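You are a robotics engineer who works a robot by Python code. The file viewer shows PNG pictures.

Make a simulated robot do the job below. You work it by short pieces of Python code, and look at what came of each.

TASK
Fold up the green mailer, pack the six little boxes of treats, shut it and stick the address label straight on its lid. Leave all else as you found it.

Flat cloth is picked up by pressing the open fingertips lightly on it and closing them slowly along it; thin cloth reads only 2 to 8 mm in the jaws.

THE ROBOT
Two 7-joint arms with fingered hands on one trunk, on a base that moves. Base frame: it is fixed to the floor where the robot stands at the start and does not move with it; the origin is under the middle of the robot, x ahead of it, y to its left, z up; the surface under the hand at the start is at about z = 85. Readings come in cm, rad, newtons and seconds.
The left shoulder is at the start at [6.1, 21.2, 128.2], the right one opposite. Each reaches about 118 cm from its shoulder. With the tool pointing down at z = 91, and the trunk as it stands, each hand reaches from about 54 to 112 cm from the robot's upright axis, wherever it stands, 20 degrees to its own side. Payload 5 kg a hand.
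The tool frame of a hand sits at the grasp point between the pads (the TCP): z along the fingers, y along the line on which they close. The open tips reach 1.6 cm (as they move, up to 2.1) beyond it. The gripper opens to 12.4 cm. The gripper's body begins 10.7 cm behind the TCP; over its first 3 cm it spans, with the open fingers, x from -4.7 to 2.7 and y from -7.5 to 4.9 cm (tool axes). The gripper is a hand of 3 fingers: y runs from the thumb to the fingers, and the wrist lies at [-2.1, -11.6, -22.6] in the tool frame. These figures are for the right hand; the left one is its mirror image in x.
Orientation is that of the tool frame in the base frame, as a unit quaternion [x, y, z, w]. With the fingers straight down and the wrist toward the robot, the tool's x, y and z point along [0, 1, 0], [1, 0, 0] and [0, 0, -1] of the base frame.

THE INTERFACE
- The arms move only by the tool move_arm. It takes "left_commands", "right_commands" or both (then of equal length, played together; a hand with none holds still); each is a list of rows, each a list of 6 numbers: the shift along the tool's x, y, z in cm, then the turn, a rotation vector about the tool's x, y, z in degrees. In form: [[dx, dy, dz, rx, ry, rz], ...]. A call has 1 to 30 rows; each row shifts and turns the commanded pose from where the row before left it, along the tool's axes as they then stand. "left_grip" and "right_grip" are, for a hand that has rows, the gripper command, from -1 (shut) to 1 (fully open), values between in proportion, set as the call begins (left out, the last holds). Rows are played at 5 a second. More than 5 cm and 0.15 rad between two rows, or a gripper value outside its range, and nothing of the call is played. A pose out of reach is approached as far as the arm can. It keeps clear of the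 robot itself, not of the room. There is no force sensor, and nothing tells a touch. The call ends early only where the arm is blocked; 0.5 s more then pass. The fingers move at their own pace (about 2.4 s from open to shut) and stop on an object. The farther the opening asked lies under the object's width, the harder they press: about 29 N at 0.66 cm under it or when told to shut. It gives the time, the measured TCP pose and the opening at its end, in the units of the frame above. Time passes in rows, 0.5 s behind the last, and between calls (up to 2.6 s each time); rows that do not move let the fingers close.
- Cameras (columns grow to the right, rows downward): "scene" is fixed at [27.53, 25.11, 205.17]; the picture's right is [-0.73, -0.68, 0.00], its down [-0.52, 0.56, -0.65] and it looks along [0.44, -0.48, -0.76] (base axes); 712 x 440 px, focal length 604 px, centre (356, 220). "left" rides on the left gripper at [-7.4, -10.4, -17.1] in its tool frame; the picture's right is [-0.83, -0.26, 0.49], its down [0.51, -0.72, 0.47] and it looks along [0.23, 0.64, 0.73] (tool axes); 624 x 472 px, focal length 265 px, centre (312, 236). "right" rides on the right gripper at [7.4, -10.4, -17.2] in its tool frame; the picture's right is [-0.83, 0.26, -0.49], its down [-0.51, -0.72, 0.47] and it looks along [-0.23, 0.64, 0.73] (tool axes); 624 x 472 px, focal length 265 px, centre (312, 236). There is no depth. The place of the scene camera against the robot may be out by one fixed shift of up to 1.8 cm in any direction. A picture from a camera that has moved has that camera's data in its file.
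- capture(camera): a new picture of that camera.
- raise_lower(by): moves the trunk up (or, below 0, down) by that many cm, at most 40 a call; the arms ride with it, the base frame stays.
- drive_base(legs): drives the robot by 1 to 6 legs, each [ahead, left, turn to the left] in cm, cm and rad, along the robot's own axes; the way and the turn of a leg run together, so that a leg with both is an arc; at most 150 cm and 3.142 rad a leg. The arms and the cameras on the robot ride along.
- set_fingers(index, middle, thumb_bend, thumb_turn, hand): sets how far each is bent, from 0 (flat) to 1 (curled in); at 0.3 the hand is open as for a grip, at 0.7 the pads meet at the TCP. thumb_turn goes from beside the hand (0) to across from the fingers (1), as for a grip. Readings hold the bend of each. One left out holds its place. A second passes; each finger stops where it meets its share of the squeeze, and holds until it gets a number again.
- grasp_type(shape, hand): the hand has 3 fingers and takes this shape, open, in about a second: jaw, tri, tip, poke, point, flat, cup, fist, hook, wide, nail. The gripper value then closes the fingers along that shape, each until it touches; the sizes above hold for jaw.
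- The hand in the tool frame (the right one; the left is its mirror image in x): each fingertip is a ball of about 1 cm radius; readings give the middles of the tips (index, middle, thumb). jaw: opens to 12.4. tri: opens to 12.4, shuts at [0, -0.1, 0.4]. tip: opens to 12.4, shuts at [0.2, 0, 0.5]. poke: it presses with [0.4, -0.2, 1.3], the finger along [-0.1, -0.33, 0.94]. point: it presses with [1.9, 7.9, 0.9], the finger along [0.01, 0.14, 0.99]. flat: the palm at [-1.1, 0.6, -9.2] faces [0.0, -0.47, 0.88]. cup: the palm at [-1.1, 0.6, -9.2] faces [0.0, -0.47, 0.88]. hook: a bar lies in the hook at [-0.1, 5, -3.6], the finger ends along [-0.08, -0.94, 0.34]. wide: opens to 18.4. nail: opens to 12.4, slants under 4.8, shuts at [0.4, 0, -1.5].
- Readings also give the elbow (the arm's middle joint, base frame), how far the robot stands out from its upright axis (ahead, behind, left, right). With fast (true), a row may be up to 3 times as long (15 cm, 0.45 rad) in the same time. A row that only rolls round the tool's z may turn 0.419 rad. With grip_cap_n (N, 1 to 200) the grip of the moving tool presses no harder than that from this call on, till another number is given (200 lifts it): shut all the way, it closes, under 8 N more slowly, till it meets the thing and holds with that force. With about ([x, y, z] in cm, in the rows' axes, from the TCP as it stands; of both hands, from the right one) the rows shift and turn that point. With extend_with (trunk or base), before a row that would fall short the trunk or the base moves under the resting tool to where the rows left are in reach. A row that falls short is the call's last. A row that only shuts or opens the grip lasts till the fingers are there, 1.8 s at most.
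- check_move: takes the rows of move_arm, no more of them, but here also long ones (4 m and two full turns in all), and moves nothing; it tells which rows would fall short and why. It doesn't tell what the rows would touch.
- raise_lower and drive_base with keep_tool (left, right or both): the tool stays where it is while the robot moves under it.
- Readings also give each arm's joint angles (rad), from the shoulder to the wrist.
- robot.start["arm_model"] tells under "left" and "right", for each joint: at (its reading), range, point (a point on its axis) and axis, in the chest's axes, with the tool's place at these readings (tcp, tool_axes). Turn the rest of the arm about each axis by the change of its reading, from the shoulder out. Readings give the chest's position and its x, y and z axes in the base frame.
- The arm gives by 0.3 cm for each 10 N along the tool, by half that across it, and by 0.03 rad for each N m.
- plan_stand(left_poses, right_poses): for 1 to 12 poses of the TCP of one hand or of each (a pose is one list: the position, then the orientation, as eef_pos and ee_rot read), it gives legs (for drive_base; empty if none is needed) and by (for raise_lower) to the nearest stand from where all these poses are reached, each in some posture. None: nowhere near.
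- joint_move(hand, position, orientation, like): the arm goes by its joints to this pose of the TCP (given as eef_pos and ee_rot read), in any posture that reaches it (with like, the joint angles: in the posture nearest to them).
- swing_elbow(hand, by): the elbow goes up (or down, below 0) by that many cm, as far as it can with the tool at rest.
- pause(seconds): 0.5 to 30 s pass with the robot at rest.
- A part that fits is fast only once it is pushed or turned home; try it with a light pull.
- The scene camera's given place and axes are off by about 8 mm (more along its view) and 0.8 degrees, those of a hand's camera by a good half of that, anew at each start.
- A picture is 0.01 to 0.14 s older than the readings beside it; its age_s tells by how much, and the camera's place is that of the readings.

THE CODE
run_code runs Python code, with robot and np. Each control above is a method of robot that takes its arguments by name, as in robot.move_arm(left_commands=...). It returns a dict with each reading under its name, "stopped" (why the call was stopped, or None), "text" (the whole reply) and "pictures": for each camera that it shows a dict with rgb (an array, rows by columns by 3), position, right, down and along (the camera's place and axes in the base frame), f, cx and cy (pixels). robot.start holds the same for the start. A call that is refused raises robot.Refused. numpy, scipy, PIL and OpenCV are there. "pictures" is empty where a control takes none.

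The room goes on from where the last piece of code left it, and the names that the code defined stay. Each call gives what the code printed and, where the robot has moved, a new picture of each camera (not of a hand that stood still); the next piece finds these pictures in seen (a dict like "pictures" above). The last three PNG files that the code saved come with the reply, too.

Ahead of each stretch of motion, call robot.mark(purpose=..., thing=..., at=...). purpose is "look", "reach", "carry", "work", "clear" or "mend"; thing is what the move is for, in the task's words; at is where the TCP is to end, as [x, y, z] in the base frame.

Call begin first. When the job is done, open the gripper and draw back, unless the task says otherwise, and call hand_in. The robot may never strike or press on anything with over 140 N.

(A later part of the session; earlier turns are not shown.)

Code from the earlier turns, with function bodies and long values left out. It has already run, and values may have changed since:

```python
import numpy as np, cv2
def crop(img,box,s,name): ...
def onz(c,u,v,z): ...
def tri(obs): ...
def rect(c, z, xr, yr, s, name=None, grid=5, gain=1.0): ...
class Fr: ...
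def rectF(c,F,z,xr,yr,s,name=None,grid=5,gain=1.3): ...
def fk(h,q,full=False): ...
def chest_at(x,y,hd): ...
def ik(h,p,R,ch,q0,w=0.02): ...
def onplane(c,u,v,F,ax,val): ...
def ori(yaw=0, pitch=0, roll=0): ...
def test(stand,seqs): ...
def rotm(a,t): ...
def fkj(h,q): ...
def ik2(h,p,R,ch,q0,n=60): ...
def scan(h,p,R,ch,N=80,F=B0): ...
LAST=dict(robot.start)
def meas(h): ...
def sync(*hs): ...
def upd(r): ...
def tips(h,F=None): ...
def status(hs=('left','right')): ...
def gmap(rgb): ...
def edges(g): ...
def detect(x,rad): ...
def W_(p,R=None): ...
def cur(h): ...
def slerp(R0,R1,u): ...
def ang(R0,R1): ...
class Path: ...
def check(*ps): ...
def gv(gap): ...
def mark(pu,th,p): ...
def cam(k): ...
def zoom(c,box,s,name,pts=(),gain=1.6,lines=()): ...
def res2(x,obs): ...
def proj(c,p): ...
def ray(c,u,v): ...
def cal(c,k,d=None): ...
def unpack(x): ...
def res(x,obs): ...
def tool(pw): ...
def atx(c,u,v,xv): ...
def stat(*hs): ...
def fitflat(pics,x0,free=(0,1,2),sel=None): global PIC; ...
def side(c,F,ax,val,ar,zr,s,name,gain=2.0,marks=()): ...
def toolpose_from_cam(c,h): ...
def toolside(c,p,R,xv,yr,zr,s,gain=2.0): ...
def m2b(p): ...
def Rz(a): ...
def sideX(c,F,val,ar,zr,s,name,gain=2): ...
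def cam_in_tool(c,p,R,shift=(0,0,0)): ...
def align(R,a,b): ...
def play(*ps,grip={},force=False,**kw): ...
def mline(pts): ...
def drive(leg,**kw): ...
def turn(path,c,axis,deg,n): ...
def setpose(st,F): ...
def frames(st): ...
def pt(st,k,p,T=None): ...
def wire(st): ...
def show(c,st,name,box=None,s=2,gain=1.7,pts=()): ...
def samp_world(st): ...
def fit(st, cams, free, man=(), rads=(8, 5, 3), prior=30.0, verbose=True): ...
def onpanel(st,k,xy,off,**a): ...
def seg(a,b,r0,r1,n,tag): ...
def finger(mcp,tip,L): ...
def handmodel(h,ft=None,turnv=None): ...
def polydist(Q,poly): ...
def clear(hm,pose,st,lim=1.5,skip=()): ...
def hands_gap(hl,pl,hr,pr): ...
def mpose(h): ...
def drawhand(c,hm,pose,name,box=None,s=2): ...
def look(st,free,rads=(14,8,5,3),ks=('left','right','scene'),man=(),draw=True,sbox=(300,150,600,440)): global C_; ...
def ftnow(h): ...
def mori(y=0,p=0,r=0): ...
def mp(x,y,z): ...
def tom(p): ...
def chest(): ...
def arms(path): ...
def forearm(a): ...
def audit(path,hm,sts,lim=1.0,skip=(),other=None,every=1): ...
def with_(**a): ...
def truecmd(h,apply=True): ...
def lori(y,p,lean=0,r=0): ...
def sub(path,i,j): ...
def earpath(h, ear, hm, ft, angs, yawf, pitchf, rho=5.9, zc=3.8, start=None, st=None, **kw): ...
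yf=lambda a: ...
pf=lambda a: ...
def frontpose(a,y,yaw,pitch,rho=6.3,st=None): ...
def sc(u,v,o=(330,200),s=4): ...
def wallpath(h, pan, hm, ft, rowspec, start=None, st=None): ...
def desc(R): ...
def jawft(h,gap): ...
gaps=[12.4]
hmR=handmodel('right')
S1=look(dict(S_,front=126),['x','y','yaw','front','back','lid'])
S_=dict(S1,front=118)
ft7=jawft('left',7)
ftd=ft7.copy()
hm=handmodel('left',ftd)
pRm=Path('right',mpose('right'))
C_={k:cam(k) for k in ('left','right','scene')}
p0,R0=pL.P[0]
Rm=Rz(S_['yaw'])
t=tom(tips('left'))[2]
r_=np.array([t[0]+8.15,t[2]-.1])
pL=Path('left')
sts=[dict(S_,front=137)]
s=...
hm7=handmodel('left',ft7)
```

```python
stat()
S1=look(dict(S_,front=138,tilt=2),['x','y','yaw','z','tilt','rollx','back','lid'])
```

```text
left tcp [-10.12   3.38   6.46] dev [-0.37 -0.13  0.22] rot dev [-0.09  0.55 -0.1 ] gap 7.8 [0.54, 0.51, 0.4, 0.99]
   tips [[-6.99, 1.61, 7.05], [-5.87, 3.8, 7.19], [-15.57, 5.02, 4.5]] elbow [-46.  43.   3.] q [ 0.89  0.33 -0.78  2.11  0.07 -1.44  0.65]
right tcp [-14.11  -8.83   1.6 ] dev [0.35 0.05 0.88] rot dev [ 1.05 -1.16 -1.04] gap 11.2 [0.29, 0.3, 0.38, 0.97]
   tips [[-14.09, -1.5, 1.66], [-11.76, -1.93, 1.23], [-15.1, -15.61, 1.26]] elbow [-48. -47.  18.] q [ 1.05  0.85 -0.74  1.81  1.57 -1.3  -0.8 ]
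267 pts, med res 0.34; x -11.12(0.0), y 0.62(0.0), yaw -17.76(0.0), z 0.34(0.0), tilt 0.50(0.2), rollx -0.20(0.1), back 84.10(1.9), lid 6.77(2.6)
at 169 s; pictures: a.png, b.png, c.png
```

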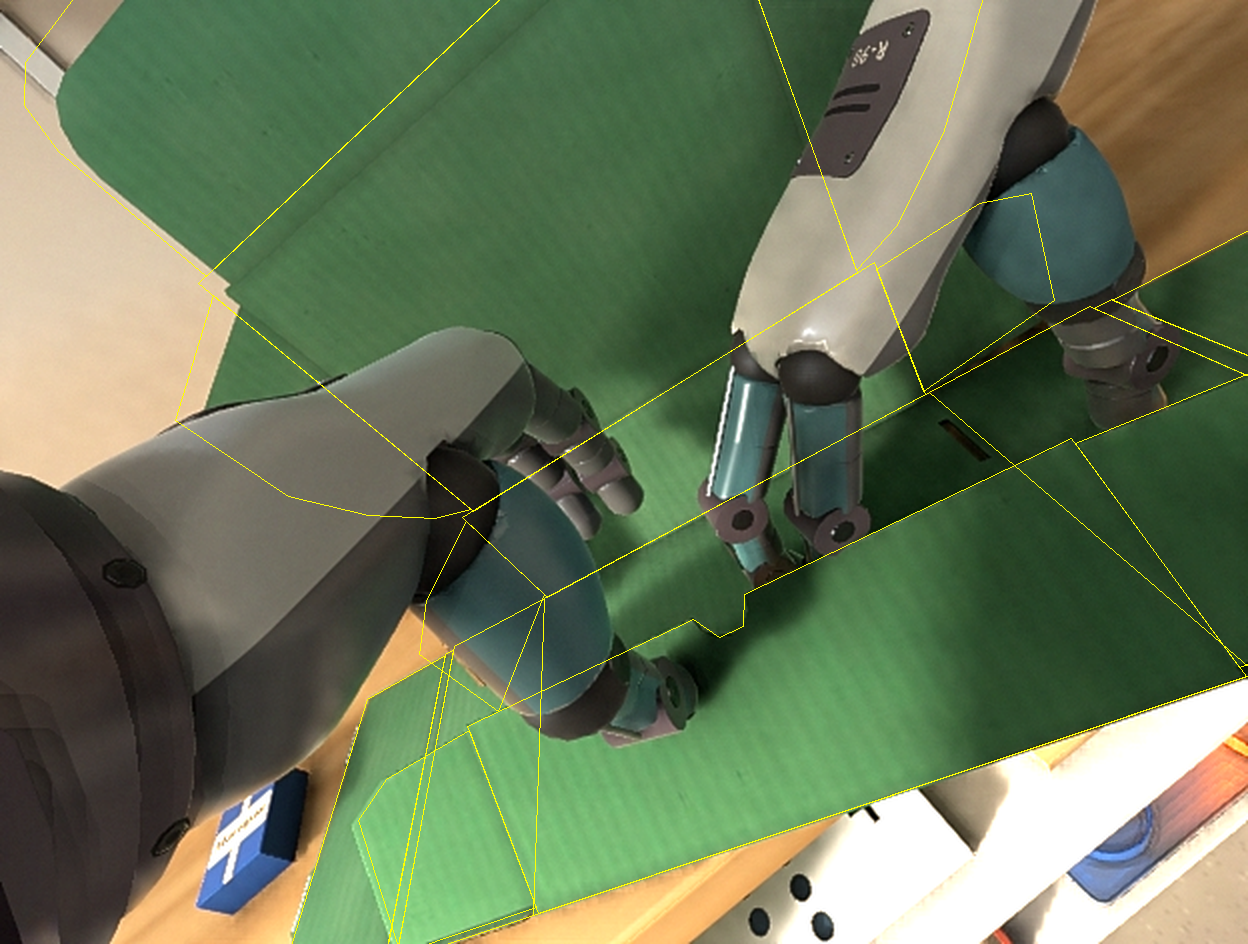

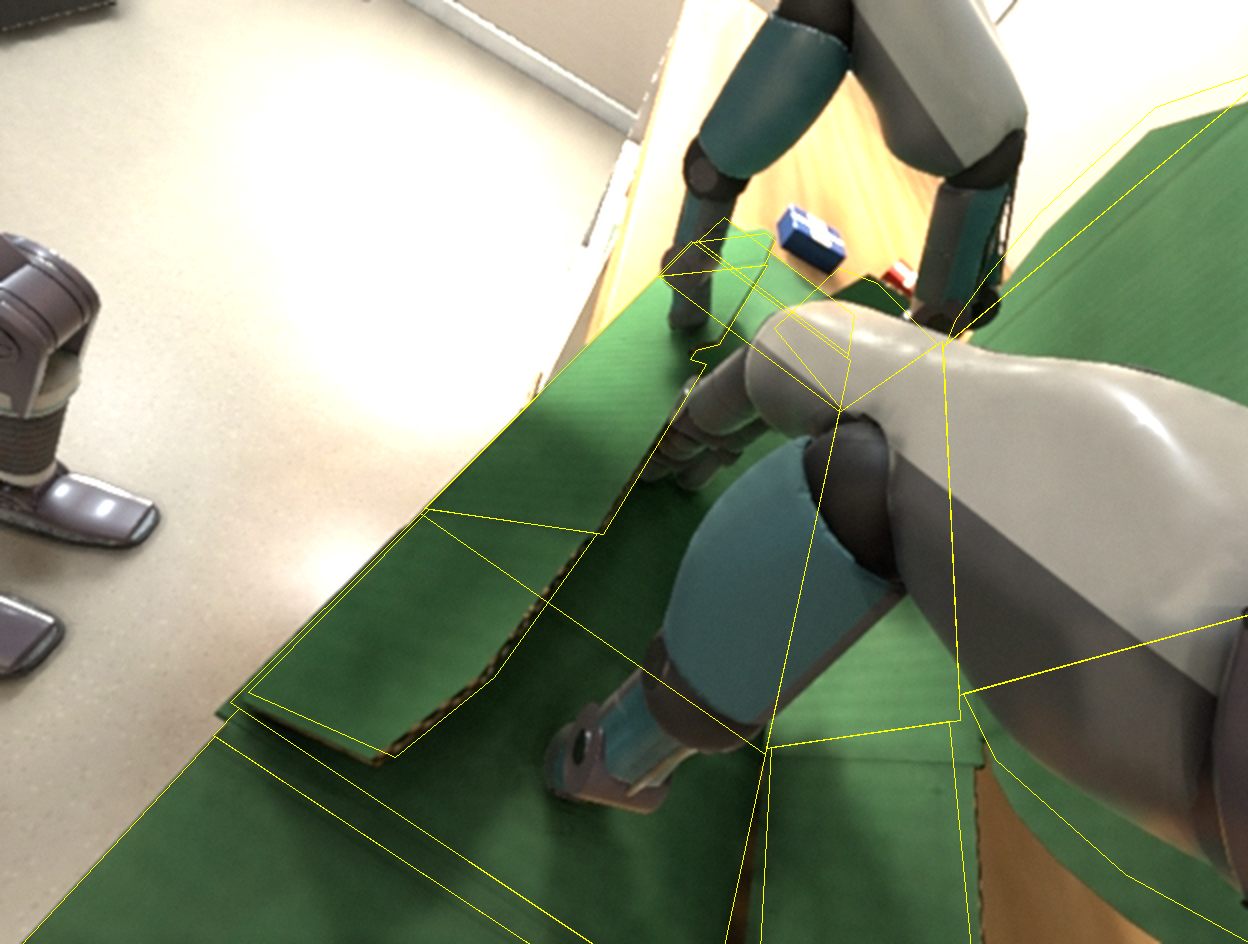

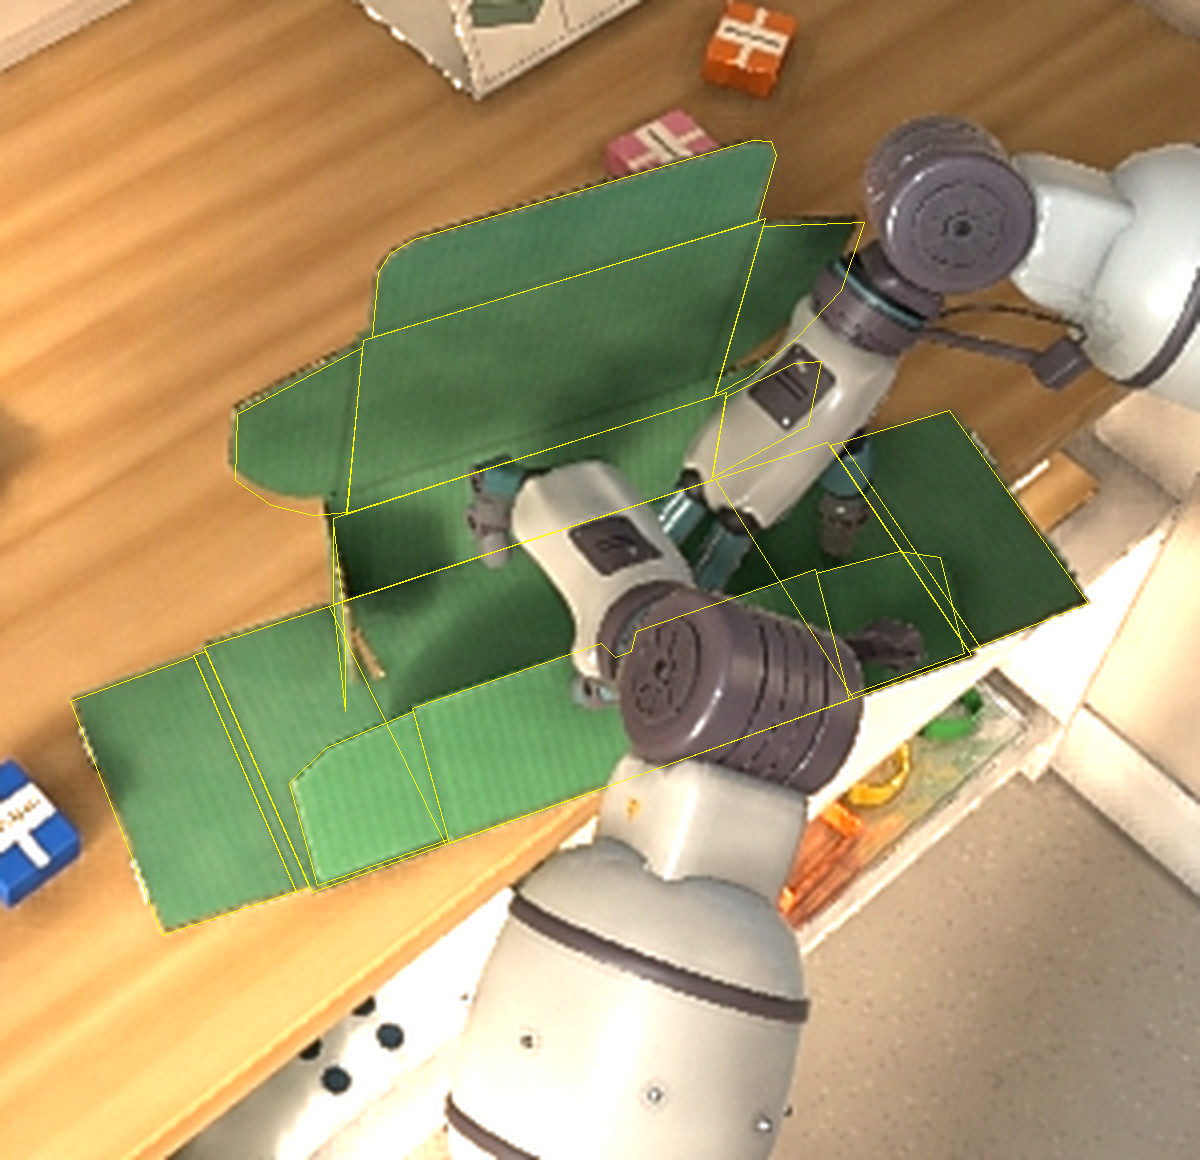

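```python
S_=fit(with_(x=S1['x'],y=S1['y'],yaw=S1['yaw'],front=137,back=70,lid=23),list(C_.values()),['x','y','yaw','back','lid'],rads=(10,6,3))
pL=Path('left'); sts=[dict(S_,front=137)]
for a,y,rho,off,yw,pi,k in [(120,4.2,5.3,1.15,1,18,.4),(102,5.7,5.3,1.15,-1,20,.3),(86,8,5.1,1.2,-4,22,.1),(74,11,4.8,1.4,-8,24,0),(70,14.2,4.3,1.9,-12,26,0),(70,17,3.9,2.1,-16,28,0),(70,18.3,3.8,1.9,-19,29,0)]:
    s=dict(S_,front=a); sts.append(s); f=ft7[2]+k*(ftd[2]-ft7[2]); pL.to(pt(s,'front',(-8.15-rho,y,-off)),mori(yw,pi),about=f,n=1)
pRm=Path('right',mpose('right')); audit(pL,hm7,sts,1.2,other=(handmodel('right'),pRm))
mark('reach','front left ear of the green mailer',pL.P[-1][0])
play(pL); stat(); print(LAST['left_fingertips'])
S1=look(dict(S_,front=78),['x','y','yaw','front','back','lid','earFL','earBL'])
```

```text
294 pts, med res 0.60; x -11.09(0.0), y 0.55(0.0), yaw -17.69(0.0), back 72.47(0.4), lid 22.30(0.6)
0 el [-47.  43.   3.] m0.41    front/thumbT -0.7 front/thumb3 0.7
1 el [-48.  45.   3.] m0.34    front/thumbT -0.3 front/thumb3 1.0
2 el [-50.  48.   3.] m0.28    front/thumbT -0.3 front/thumb3 0.7
3 el [-53.  52.   4.] m0.24    front/thumbT -0.1 front/thumb3 0.7
4 el [-55.  57.   6.] m0.22    front/thumbT 0.3 front/thumb3 0.8 earFL/thumbT 0.9
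5 el [-57.  61.   9.] m0.24    earFL/thumbT 0.8
6 el [-58.  64.  12.] m0.27  tab thumbT 2.0  earFL/thumbT 1.0
7 el [-58.  66.  14.] m0.30  tab thumbT 2.0  earFL/thumbT 0.8
left tcp [-13.07  19.11   5.5 ] dev [ 0.09 -0.05  0.01] rot dev [-0.13  0.05 -0.1 ] gap 7.03 [0.47, 0.48, 0.47, 1.0]
   tips [[-10.22, 15.9, 7.24], [-8.94, 17.86, 7.2], [-16.12, 21.43, 2.97]] elbow [-58.  66.  14.] q [ 0.71  0.9  -0.65  2.21  0.51 -0.65  0.43]
right tcp [-14.24  -8.94   1.58] dev [ 0.22 -0.06  0.86] rot dev [ 0.95 -1.28 -0.7 ] gap 11.15 [0.3, 0.3, 0.38, 0.97]
   tips [[-14.48, -1.72, 1.46], [-11.95, -1.95, 1.21], [-15.09, -15.7, 1.32]] elbow [-48. -47.  18.] q [ 1.05  0.85 -0.74  1.82  1.57 -1.3  -0.8 ]
[[-0.87, 4.52, 0.52], [1.47, 4.37, 0.48], [0.04, -4.58, 0.35]]
306 pts, med res 0.88; x -11.22(0.0), y 0.40(0.0), yaw -17.64(0.1), front 79.73(0.4), back 70.33(0.6), lid 24.19(0.8), earFL -1.11(0.6), earBL 91.36(2.1)
at 174 s; pictures: scene, right, left, a.png, b.png, c.png
```

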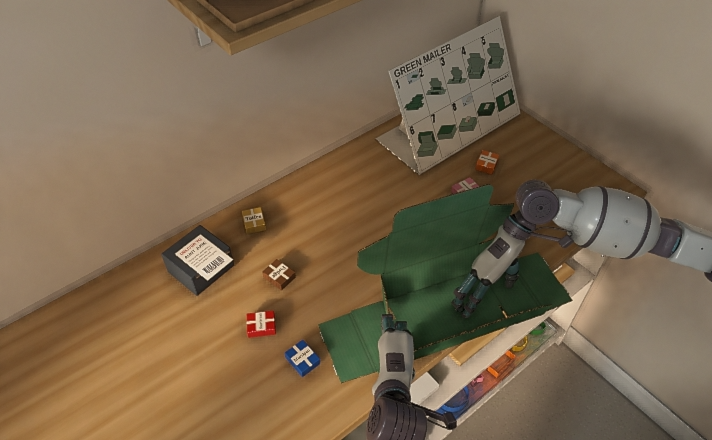

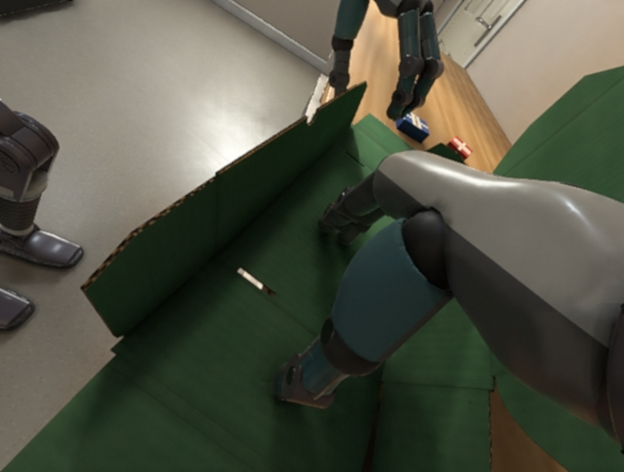

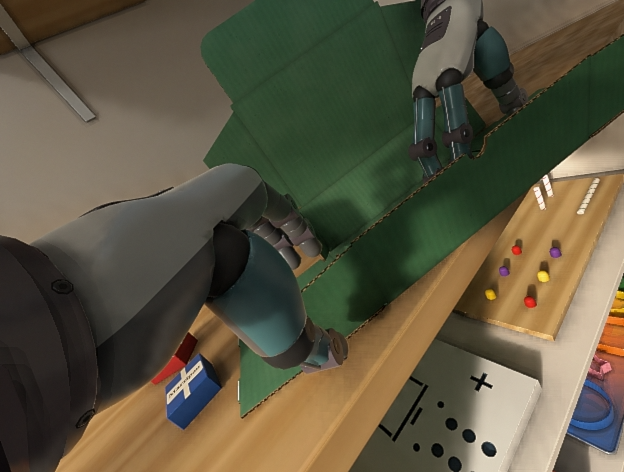

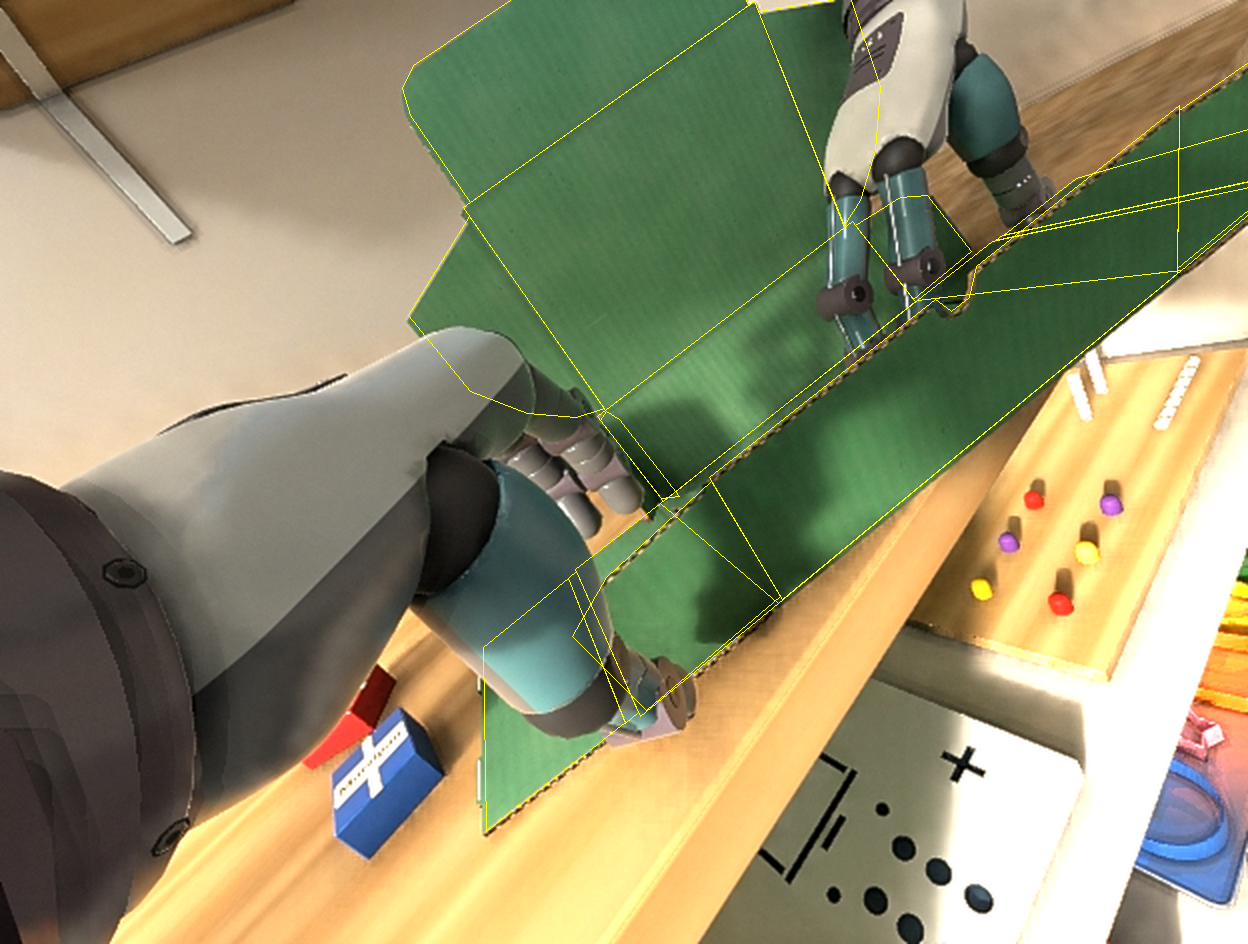

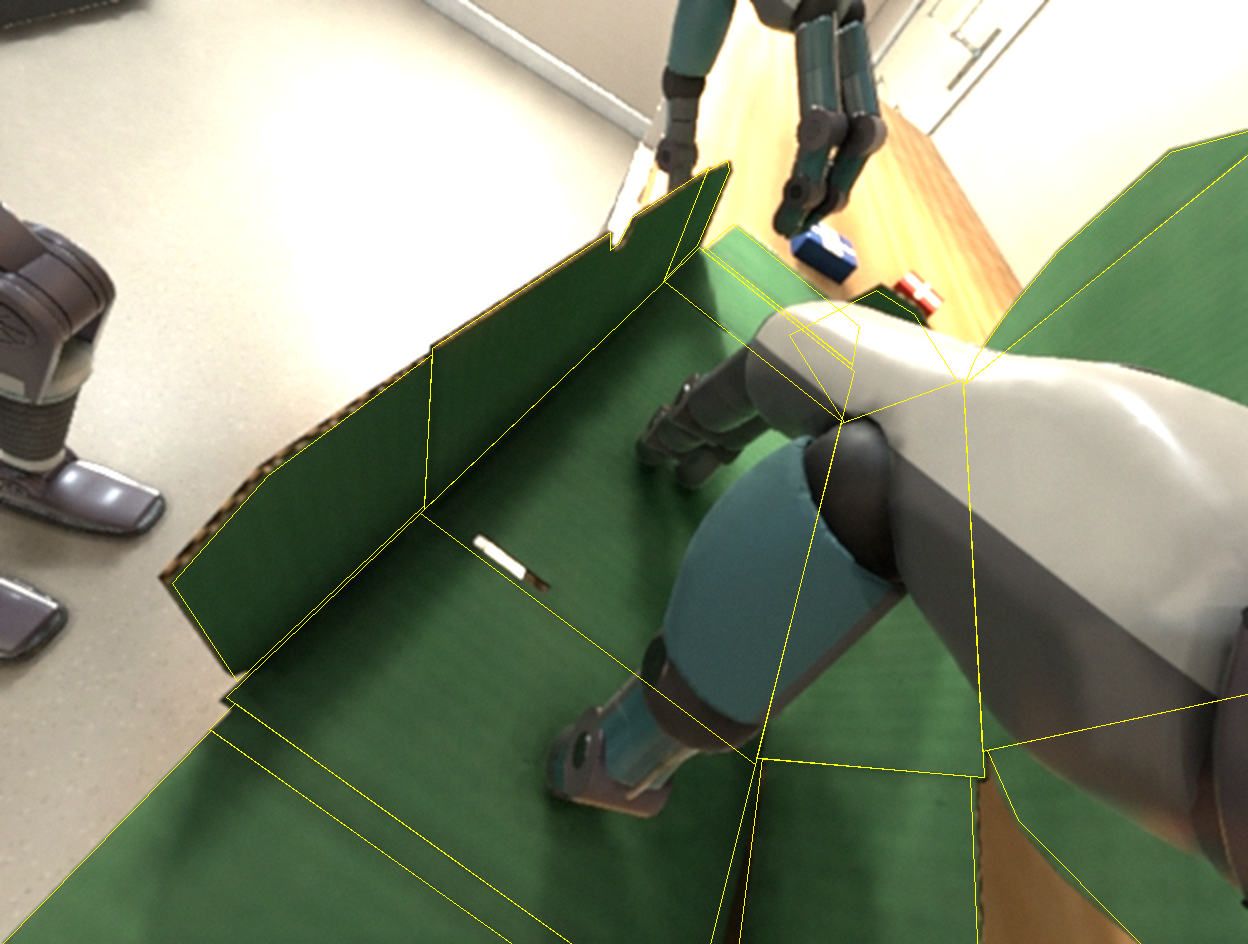

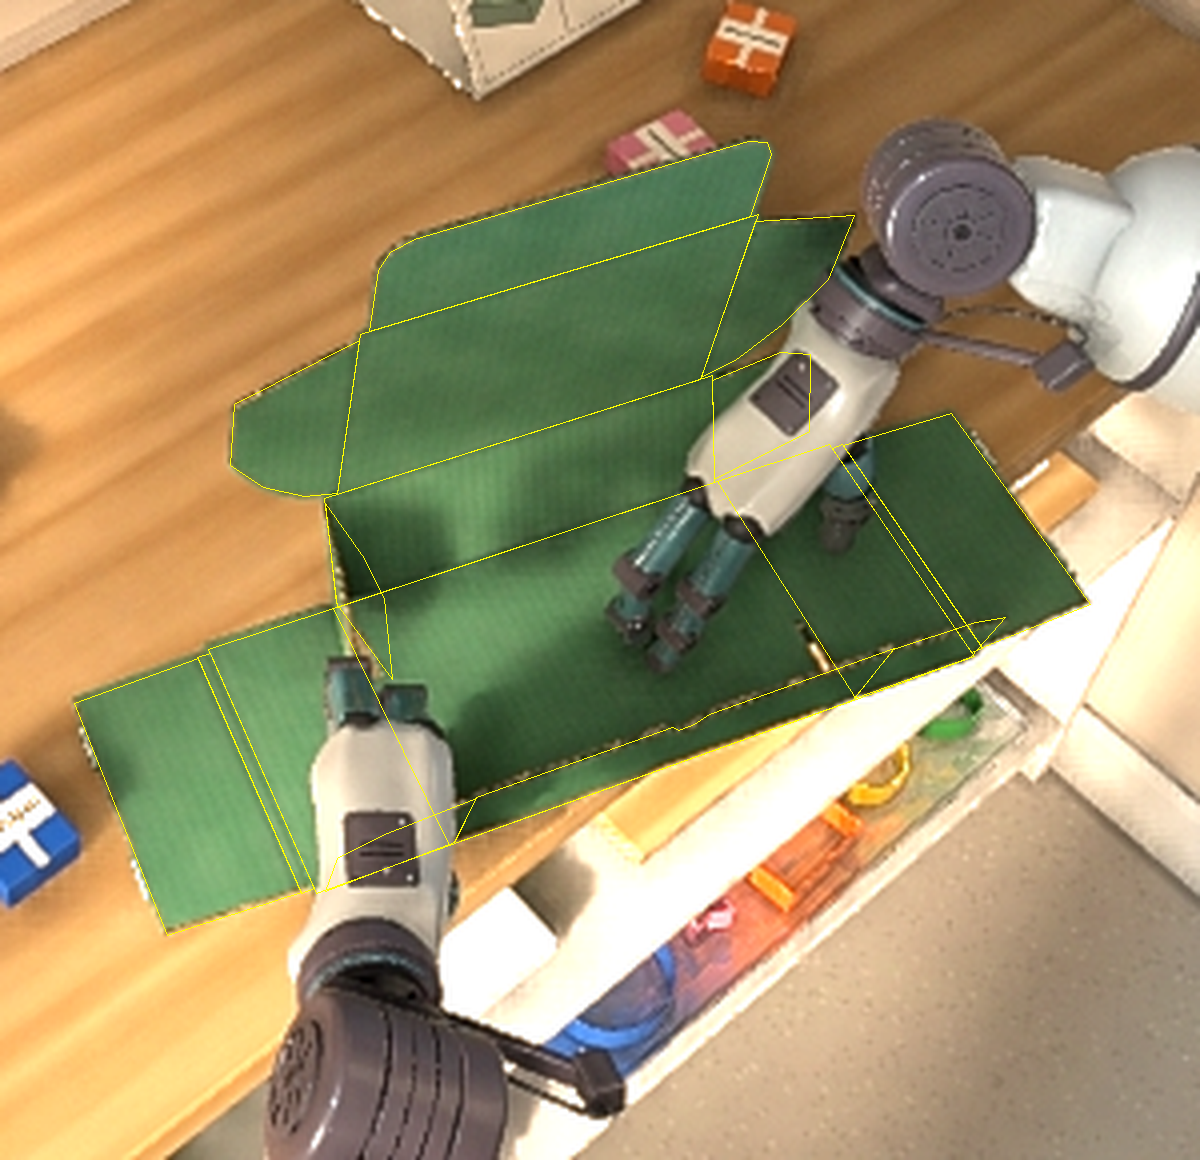

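```python
S_=dict(S1,earBL=73,earFL=0)
def thumbear(h,ear,ft,spec,st=None,start=None,d=5.9,zc=2.9):
    path=Path(h,start); sts=[dict(st or S_)]; sx=1 if 'B' in ear else -1; sy=1 if ear[-1]=='L' else -1
    for a,yw,pi in spec:
        s=dict(st or S_); s[ear]=a; sts.append(s)
        path.to(pt(s,ear,(sx*(8.15+zc),sy*(12.5+d),-1.2)),mori(yw,pi),about=ft[2],n=1)
    return path,sts
spec=[(0,-24,31),(15,-30,33),(32,-37,35),(50,-44,36),(68,-51,37),(86,-58,37),(103,-65,36),(118,-71,35),(130,-76,34),(139,-80,33)]
pL,sts=thumbear('left','earFL',ft7,spec)
pRm=Path('right',mpose('right')); audit(pL,hm7,sts,1.6,other=(handmodel('right'),pRm))
for p,R in pL.P: print(tom(ft7@R.T+p).round(1).tolist())
check(pL)
```

```text
0 el [-58.  66.  14.] m0.30  tab thumbT 2.0  earFL/thumbT 1.3
1 el [-57.  67.  16.] m0.35  tab thumbT 1.7  earFL/thumbT 0.1 earFL/thumb3 0.8 earFL/thumb2 1.6
2 el [-54.  68.  19.] m0.42  tab thumbT 2.0  earFL/thumbT 0.1 earFL/thumb3 0.9
3 el [-50.  69.  24.] m0.50    earFL/thumbT 0.1 earFL/thumb3 1.0
4 el [-47.  68.  26.] m0.58    earFL/thumbT 0.1 earFL/thumb3 1.1 earBL/middleT 1.3
5 el [-47.  66.  22.] m0.65    earFL/thumbT 0.1 earFL/thumb3 1.1
6 el [-45.  64.  21.] m0.71    earFL/thumbT 0.1 earFL/thumb3 1.1
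7 el [-43.  62.  21.] m0.68    earFL/thumbT 0.1 earFL/thumb3 1.0
8 el [-41.  61.  20.] m0.67    earFL/thumbT 0.1 earFL/thumb3 0.9
9 el [-40.  60.  20.] m0.67    earFL/thumbT 0.1 earFL/thumb3 0.8 earFL/thumb2 1.5
10 el [-39.  59.  20.] m0.67   (3.2, 'middleT', 'middle1') earFL/thumbT 0.1 earFL/thumb3 0.7 earFL/thumb2 1.4
[[-4.0, 15.1, 7.3], [-3.1, 17.4, 7.2], [-11.1, 18.5, 3.0]]
[[-3.1, 14.5, 7.3], [-2.0, 16.7, 7.2], [-9.8, 18.4, 2.7]]
[[-2.2, 14.0, 7.8], [-0.9, 16.1, 7.8], [-8.3, 18.5, 3.0]]
[[-1.2, 13.0, 8.4], [0.4, 14.9, 8.4], [-6.6, 18.1, 3.3]]
[[-0.3, 11.5, 8.8], [1.5, 13.2, 8.8], [-5.0, 17.2, 3.6]]
[[0.2, 9.7, 9.2], [2.1, 11.2, 9.1], [-3.7, 15.8, 3.8]]
[[0.2, 7.5, 9.3], [2.3, 8.8, 9.3], [-3.0, 14.1, 4.0]]
[[-0.4, 5.4, 9.2], [1.9, 6.3, 9.2], [-2.7, 12.3, 4.0]]
[[-1.4, 3.5, 9.0], [1.0, 4.2, 9.0], [-3.0, 10.8, 4.0]]
[[-2.5, 2.2, 8.8], [-0.1, 2.7, 8.8], [-3.5, 9.6, 3.9]]
[[-3.5, 1.2, 8.6], [-1.0, 1.6, 8.6], [-4.0, 8.8, 3.8]]
10 rows; every row is in reach
left fingertips at the last pose, as now bent (base frame): [[59.3, -41.9, 93.7], [61.6, -42.5, 93.6], [62.3, -34.8, 88.8]]
at 176 s; pictures: scene
```

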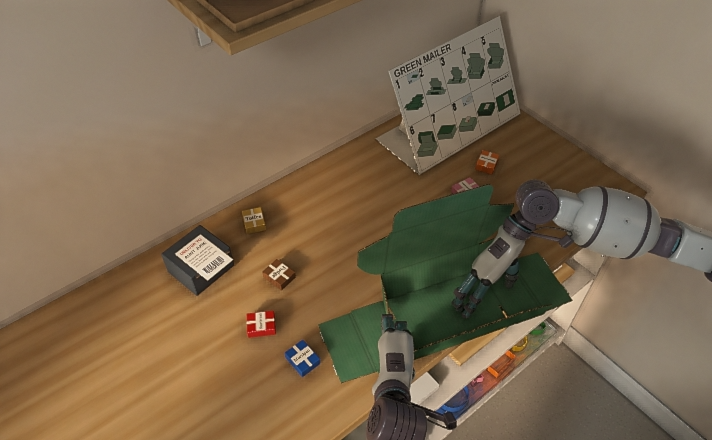

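```python
mark('work','front left ear of the green mailer',pL.P[-1][0])
play(pL); stat(); print(LAST['left_fingertips']); print(tom(tips('left')).round(2))
S1=look(dict(S_,earFL=133),['x','y','yaw','front','back','lid'])
```

```text
left tcp [-12.83   6.36   6.61] dev [-0.07 -0.07  0.08] rot dev [-0.21 -0.34  0.08] gap 6.96 [0.47, 0.48, 0.48, 1.0]
   tips [[-14.24, 2.44, 8.64], [-11.91, 2.28, 8.61], [-12.36, 9.88, 3.85]] elbow [-40.  58.  18.] q [ 1.24  0.69 -1.04  1.68  2.12 -0.95 -1.24]
right tcp [-14.2   -8.93   1.66] dev [ 0.27 -0.05  0.94] rot dev [ 0.85 -1.17 -0.35] gap 11.15 [0.3, 0.3, 0.38, 0.97]
   tips [[-14.48, -1.7, 1.53], [-11.94, -1.92, 1.27], [-14.93, -15.73, 1.36]] elbow [-48. -47.  18.] q [ 1.05  0.85 -0.74  1.82  1.57 -1.3  -0.81]
[[-0.87, 4.52, 0.52], [1.47, 4.37, 0.48], [-0.01, -4.48, 0.37]]
[[-3.5   1.03  8.64]
 [-1.22  1.58  8.61]
 [-3.96  8.68  3.85]]
280 pts, med res 0.40; x -11.07(0.0), y 0.31(0.0), yaw -17.59(0.1), front 77.46(0.2), back 71.11(0.5), lid 23.47(0.7)
at 181 s; pictures: scene, left, a.png, b.png, c.png
```

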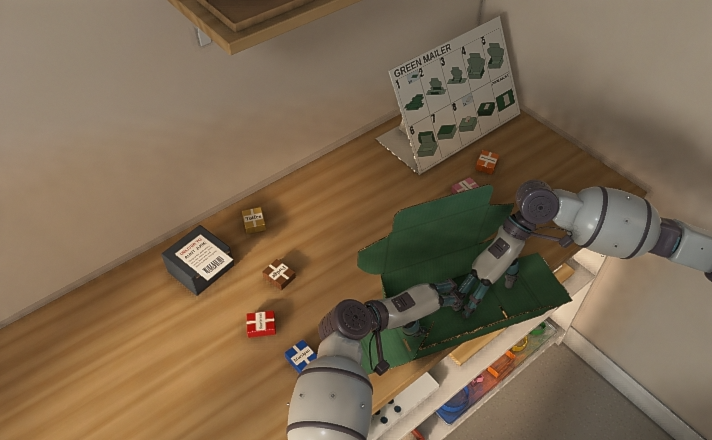

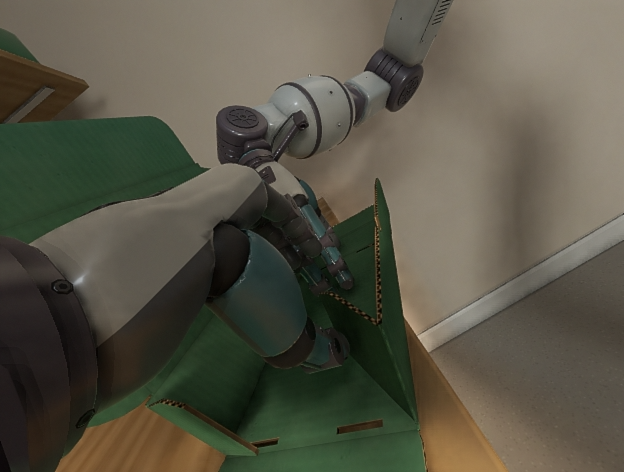

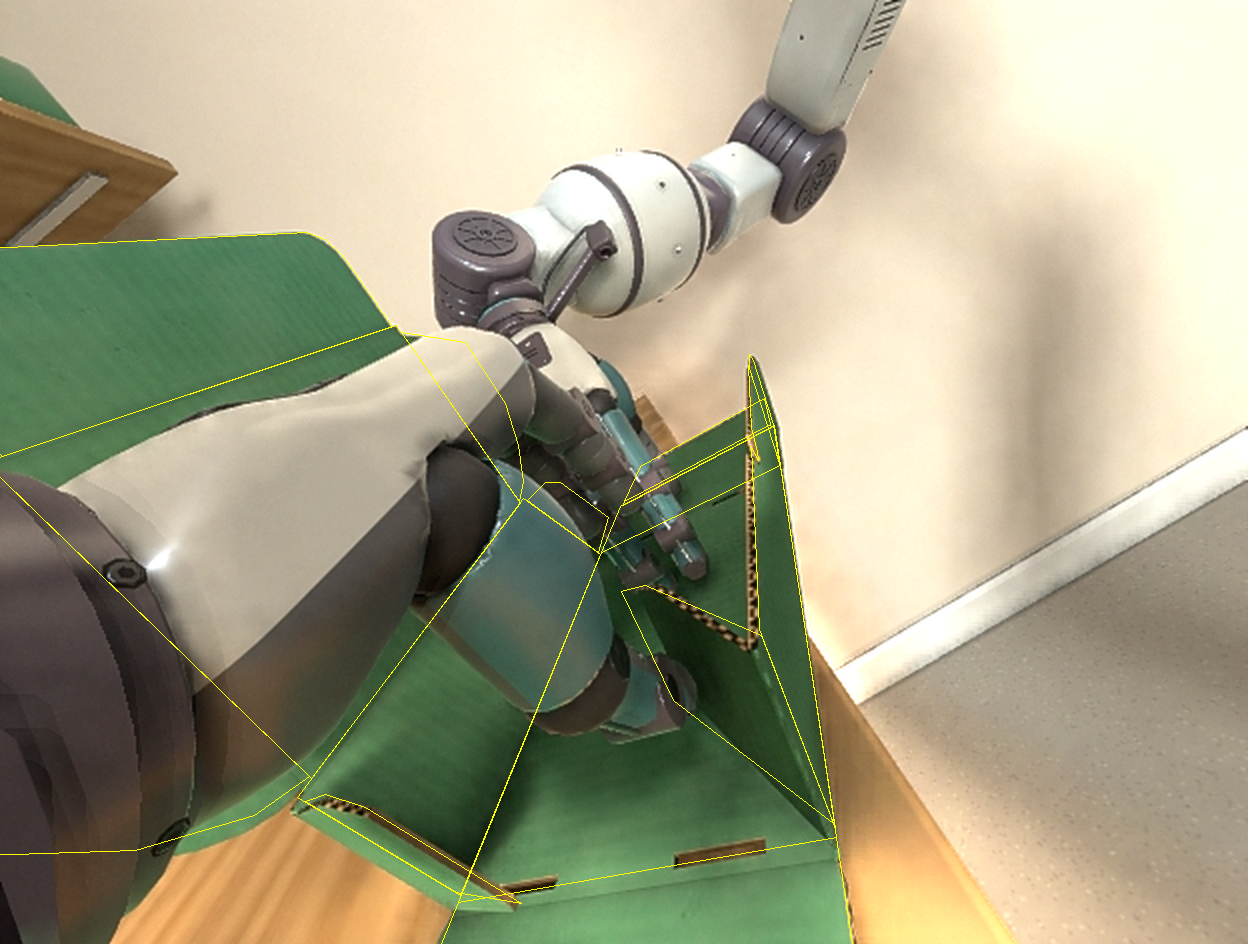

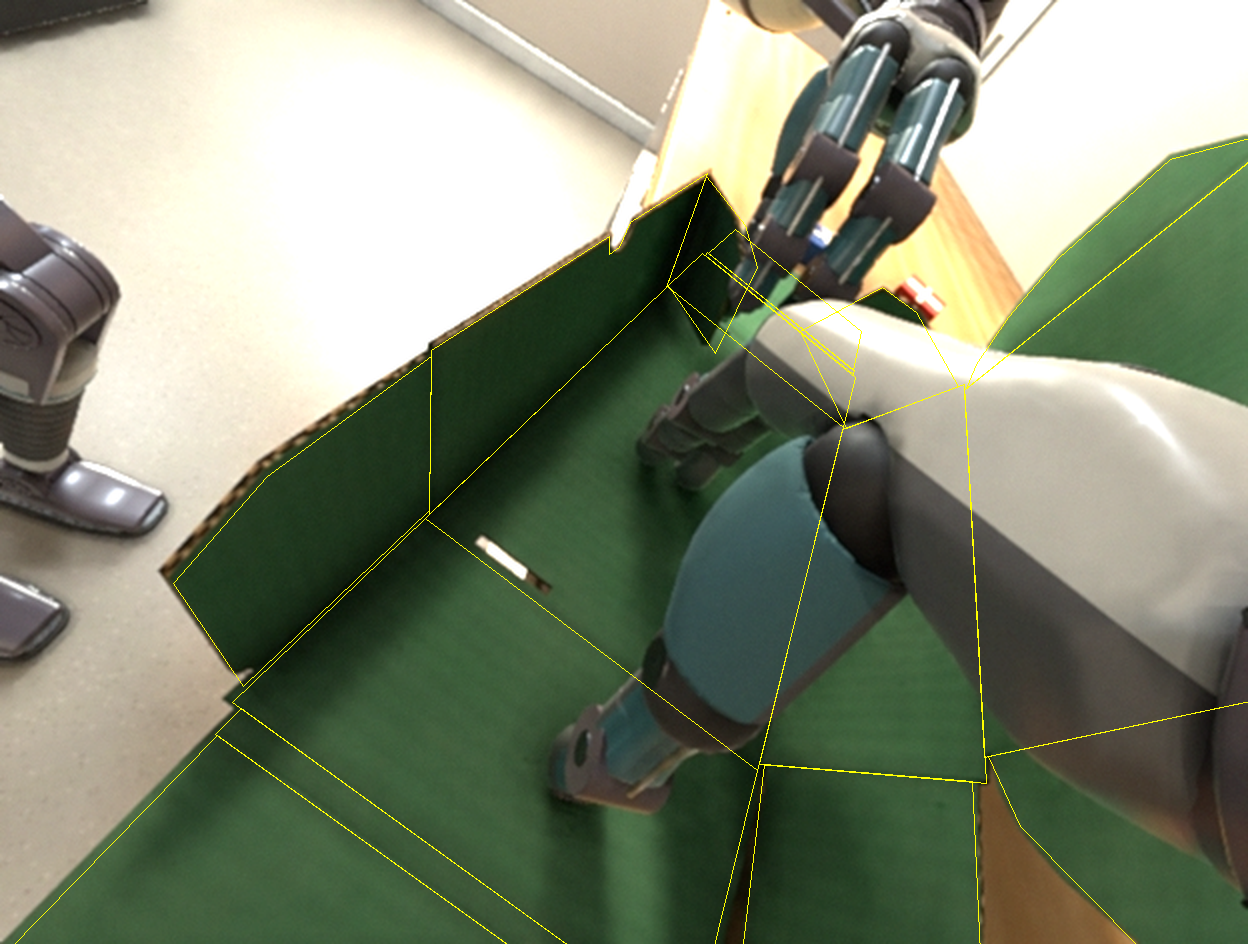

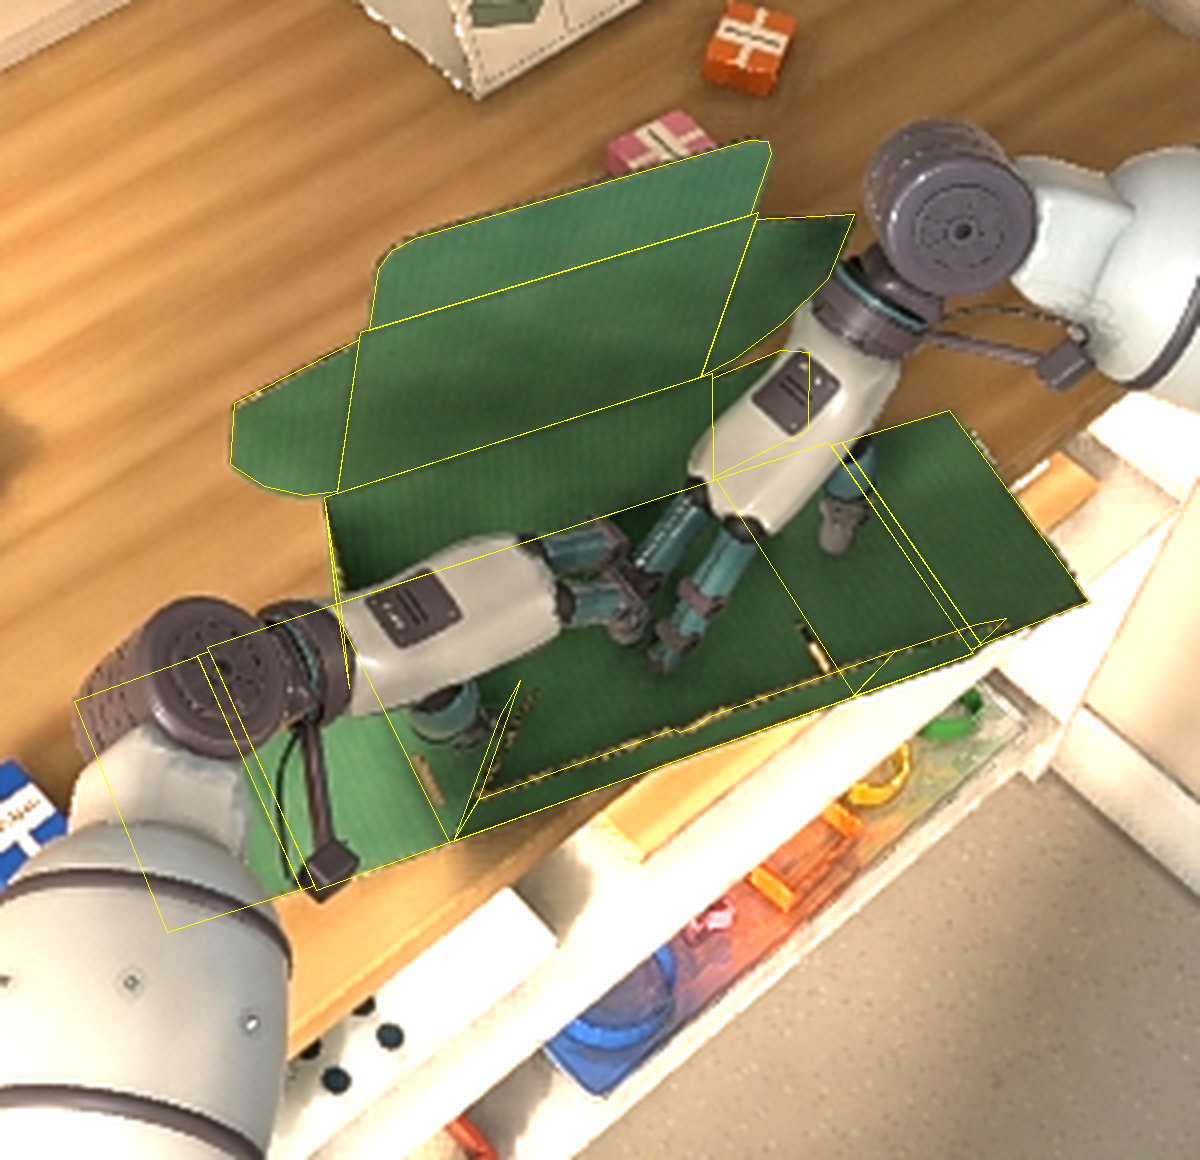

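```python
S_=dict(S1,earFL=139)
fo=jawft('left',12.4); hmo=handmodel('left',fo)
Rh=lori(-83,0.9,12)
pL=Path('left'); sts=[dict(S_)]; gaps=[7]
hold_thumb=np.array([0.3,17.6])
spec=[((-2.9,10.3,3.9),27,122),((-1.7,12.3,3.9),20,104),((-0.7,14.4,3.8),13,85),((-0.1,16.2,3.3),7,78),((0.2,17.3,2.6),3,78),((0.3,17.6,1.9),0.9,78),((0.3,17.6,1.4),0.9,78),((0.3,17.6,0.9),0.9,78),((0.3,17.6,0.4),0.9,78)]
for i,(q,pi,a) in enumerate(spec):
    g=min(12.4,7+1.05*(i+1)); gaps.append(g); u=min(1,(i+1)/6)
    pL.to(mp(*q),lori(-80-3*u,pi,12*u),about=jawft('left',g)[2],n=1); sts.append(dict(S_,earFL=a))
hmR=handmodel('right')
for (p,R),g,s in zip(pL.P,gaps,sts):
    f=jawft('left',g); hm=handmodel('left',f); print(tom(f@R.T+p).round(1).tolist(),hands_gap(hm,(p,R),hmR,mpose('right')),clear(hm,(p,R),s,1.0))
Sfin=dict(S_,earFL=78,front=90,back=90,earBL=78)
print('with walls upright:',clear(hmo,(pL.P[-1][0]+[0,0,.9],pL.P[-1][1]),Sfin,3,skip=('base','sideL')))
print([ (a[0].round(0),round(a[4],2)) for a in arms(pL)][-1])
check(pL)
```

```text
[[-3.6, 1.3, 8.6], [-1.2, 1.6, 8.6], [-4.1, 8.9, 3.8]] (3.1, 'middleT', 'middle1') earFL/thumbT 0.1 earFL/thumb3 0.8
[[-2.4, 1.3, 8.4], [0.0, 1.6, 8.4], [-2.9, 10.3, 3.9]] (2.9, 'middleT', 'middle1') earFL/thumbT 0.2 earFL/thumb3 1.0
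[[-1.2, 1.9, 7.6], [1.3, 2.2, 7.7], [-1.7, 12.3, 3.9]] (3.1, 'indexT', 'middle1') earFL/thumbT 0.4
[[-0.1, 2.6, 6.5], [2.4, 2.9, 6.7], [-0.7, 14.4, 3.8]] (3.4, 'indexT', 'middle2') earFL/thumbT 0.2 earFL/thumb3 0.6 earFL/thumb2 0.9
[[0.6, 3.2, 4.9], [3.1, 3.5, 5.2], [-0.1, 16.2, 3.3]] (3.7, 'indexT', 'middle2') earBL/thumbT 0.9
[[1.1, 3.2, 3.4], [3.5, 3.4, 3.7], [0.2, 17.3, 2.6]] (3.6, 'indexT', 'middle2') 
[[1.1, 3.3, 2.2], [3.6, 3.5, 2.6], [0.3, 17.6, 1.9]] (3.6, 'index2', 'middle2') earFL/thumb1 0.7 sideL/thumbT 0.7 earFL/thumb2 1.0
[[1.1, 3.3, 1.7], [3.6, 3.5, 2.1], [0.3, 17.6, 1.4]] (3.6, 'index2', 'middle2') sideL/thumbT 0.2 base/indexT 0.5 earFL/thumb1 0.5 earFL/thumb2 0.8 base/middleT 0.9
[[1.1, 3.3, 1.2], [3.6, 3.5, 1.6], [0.3, 17.6, 0.9]] (3.6, 'index2', 'middle2') sideL/thumbT -0.3 base/indexT 0.0 earFL/thumb1 0.3 base/middleT 0.4 earFL/thumb2 0.6
[[1.1, 3.3, 0.7], [3.6, 3.5, 1.1], [0.3, 17.6, 0.4]] (3.6, 'index2', 'middle2') sideL/thumbT -0.8 base/indexT -0.5 base/middleT -0.1 earFL/thumb1 0.1 base/index3 0.5 earFL/thumb2 0.6 sideL/thumb3 0.6
with walls upright: flapL/flange 0.7 earFL/thumb1 0.8 earFL/thumb2 0.8 earBL/thumb2 1.2 earBL/thumb1 1.4 earFL/thumb3 1.7 earBL/thumb3 1.8 flapL/palm 2.0
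(array([-35.,  57.,  25.]), np.float64(0.84))
9 rows; every row is in reach
left fingertips at the last pose, as now bent (base frame): [[65.5, -39.6, 85.6], [67.7, -40.3, 86.1], [69.3, -31.3, 85.5]]
at 184 s; pictures: scene
```

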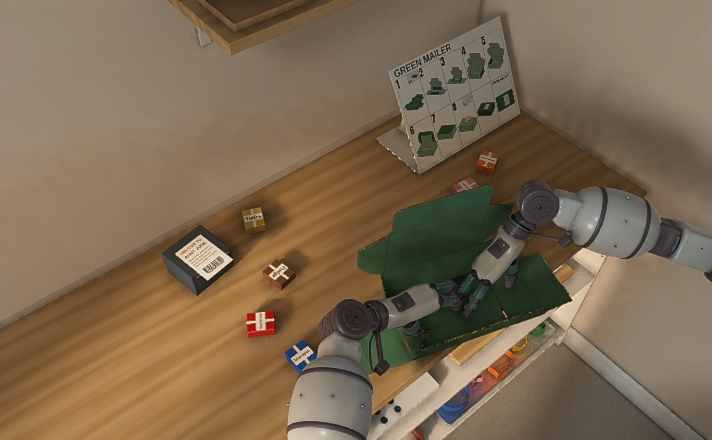

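```python
pL=Path('left')
spec=[((-2.9,10.3,3.9),27),((-1.7,12.3,3.9),20),((-0.6,14.4,3.8),13),((0.1,16.2,3.3),7),((0.5,17.3,2.6),2.5),((0.6,17.6,1.9),0),((0.6,17.6,1.4),-.2),((0.6,17.6,0.9),-.2),((0.6,17.6,0.45),-.2)]
for i,(q,pi) in enumerate(spec):
    g=min(12.4,7+1.05*(i+1)); u=min(1,(i+1)/6)
    pL.to(mp(*q),lori(-80-3*u,pi,12*u),about=jawft('left',g)[2],n=1)
mark('reach','base of the green mailer',pL.P[-1][0])
play(pL,grip={'left':1}); stat(); print(tom(tips('left')).round(2))
S1=look(dict(S_,earFL=80),['x','y','yaw','front','back','lid','earFL'])
```

```text
left tcp [-6.43  9.77  1.34] dev [ 0.05 -0.1   0.47] rot dev [ 0.09 -0.28 -0.11] gap 11.65 [0.31, 0.3, 0.34, 0.97]
   tips [[-8.48, 2.96, 0.94], [-6.13, 2.34, 1.28], [-5.02, 16.94, 1.0]] elbow [-34.  56.  25.] q [ 1.49  0.66 -1.31  1.68  1.58 -0.98 -0.99]
right tcp [-14.21  -8.94   1.67] dev [ 0.25 -0.06  0.95] rot dev [ 0.86 -1.29 -0.22] gap 11.25 [0.3, 0.3, 0.38, 0.97]
   tips [[-14.51, -1.72, 1.54], [-11.97, -1.93, 1.29], [-15.02, -15.75, 1.34]] elbow [-48. -47.  18.] q [ 1.05  0.84 -0.75  1.81  1.57 -1.3  -0.81]
[[ 1.66  3.3   0.94]
 [ 4.09  3.43  1.28]
 [ 0.74 17.68  1.  ]]
242 pts, med res 0.41; x -11.08(0.0), y 0.41(0.0), yaw -17.62(0.0), front 77.23(0.2), back 71.84(0.4), lid 22.54(0.6), earFL 68.57(1.3)
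at 189 s; pictures: scene, left, a.png, b.png, c.png
```

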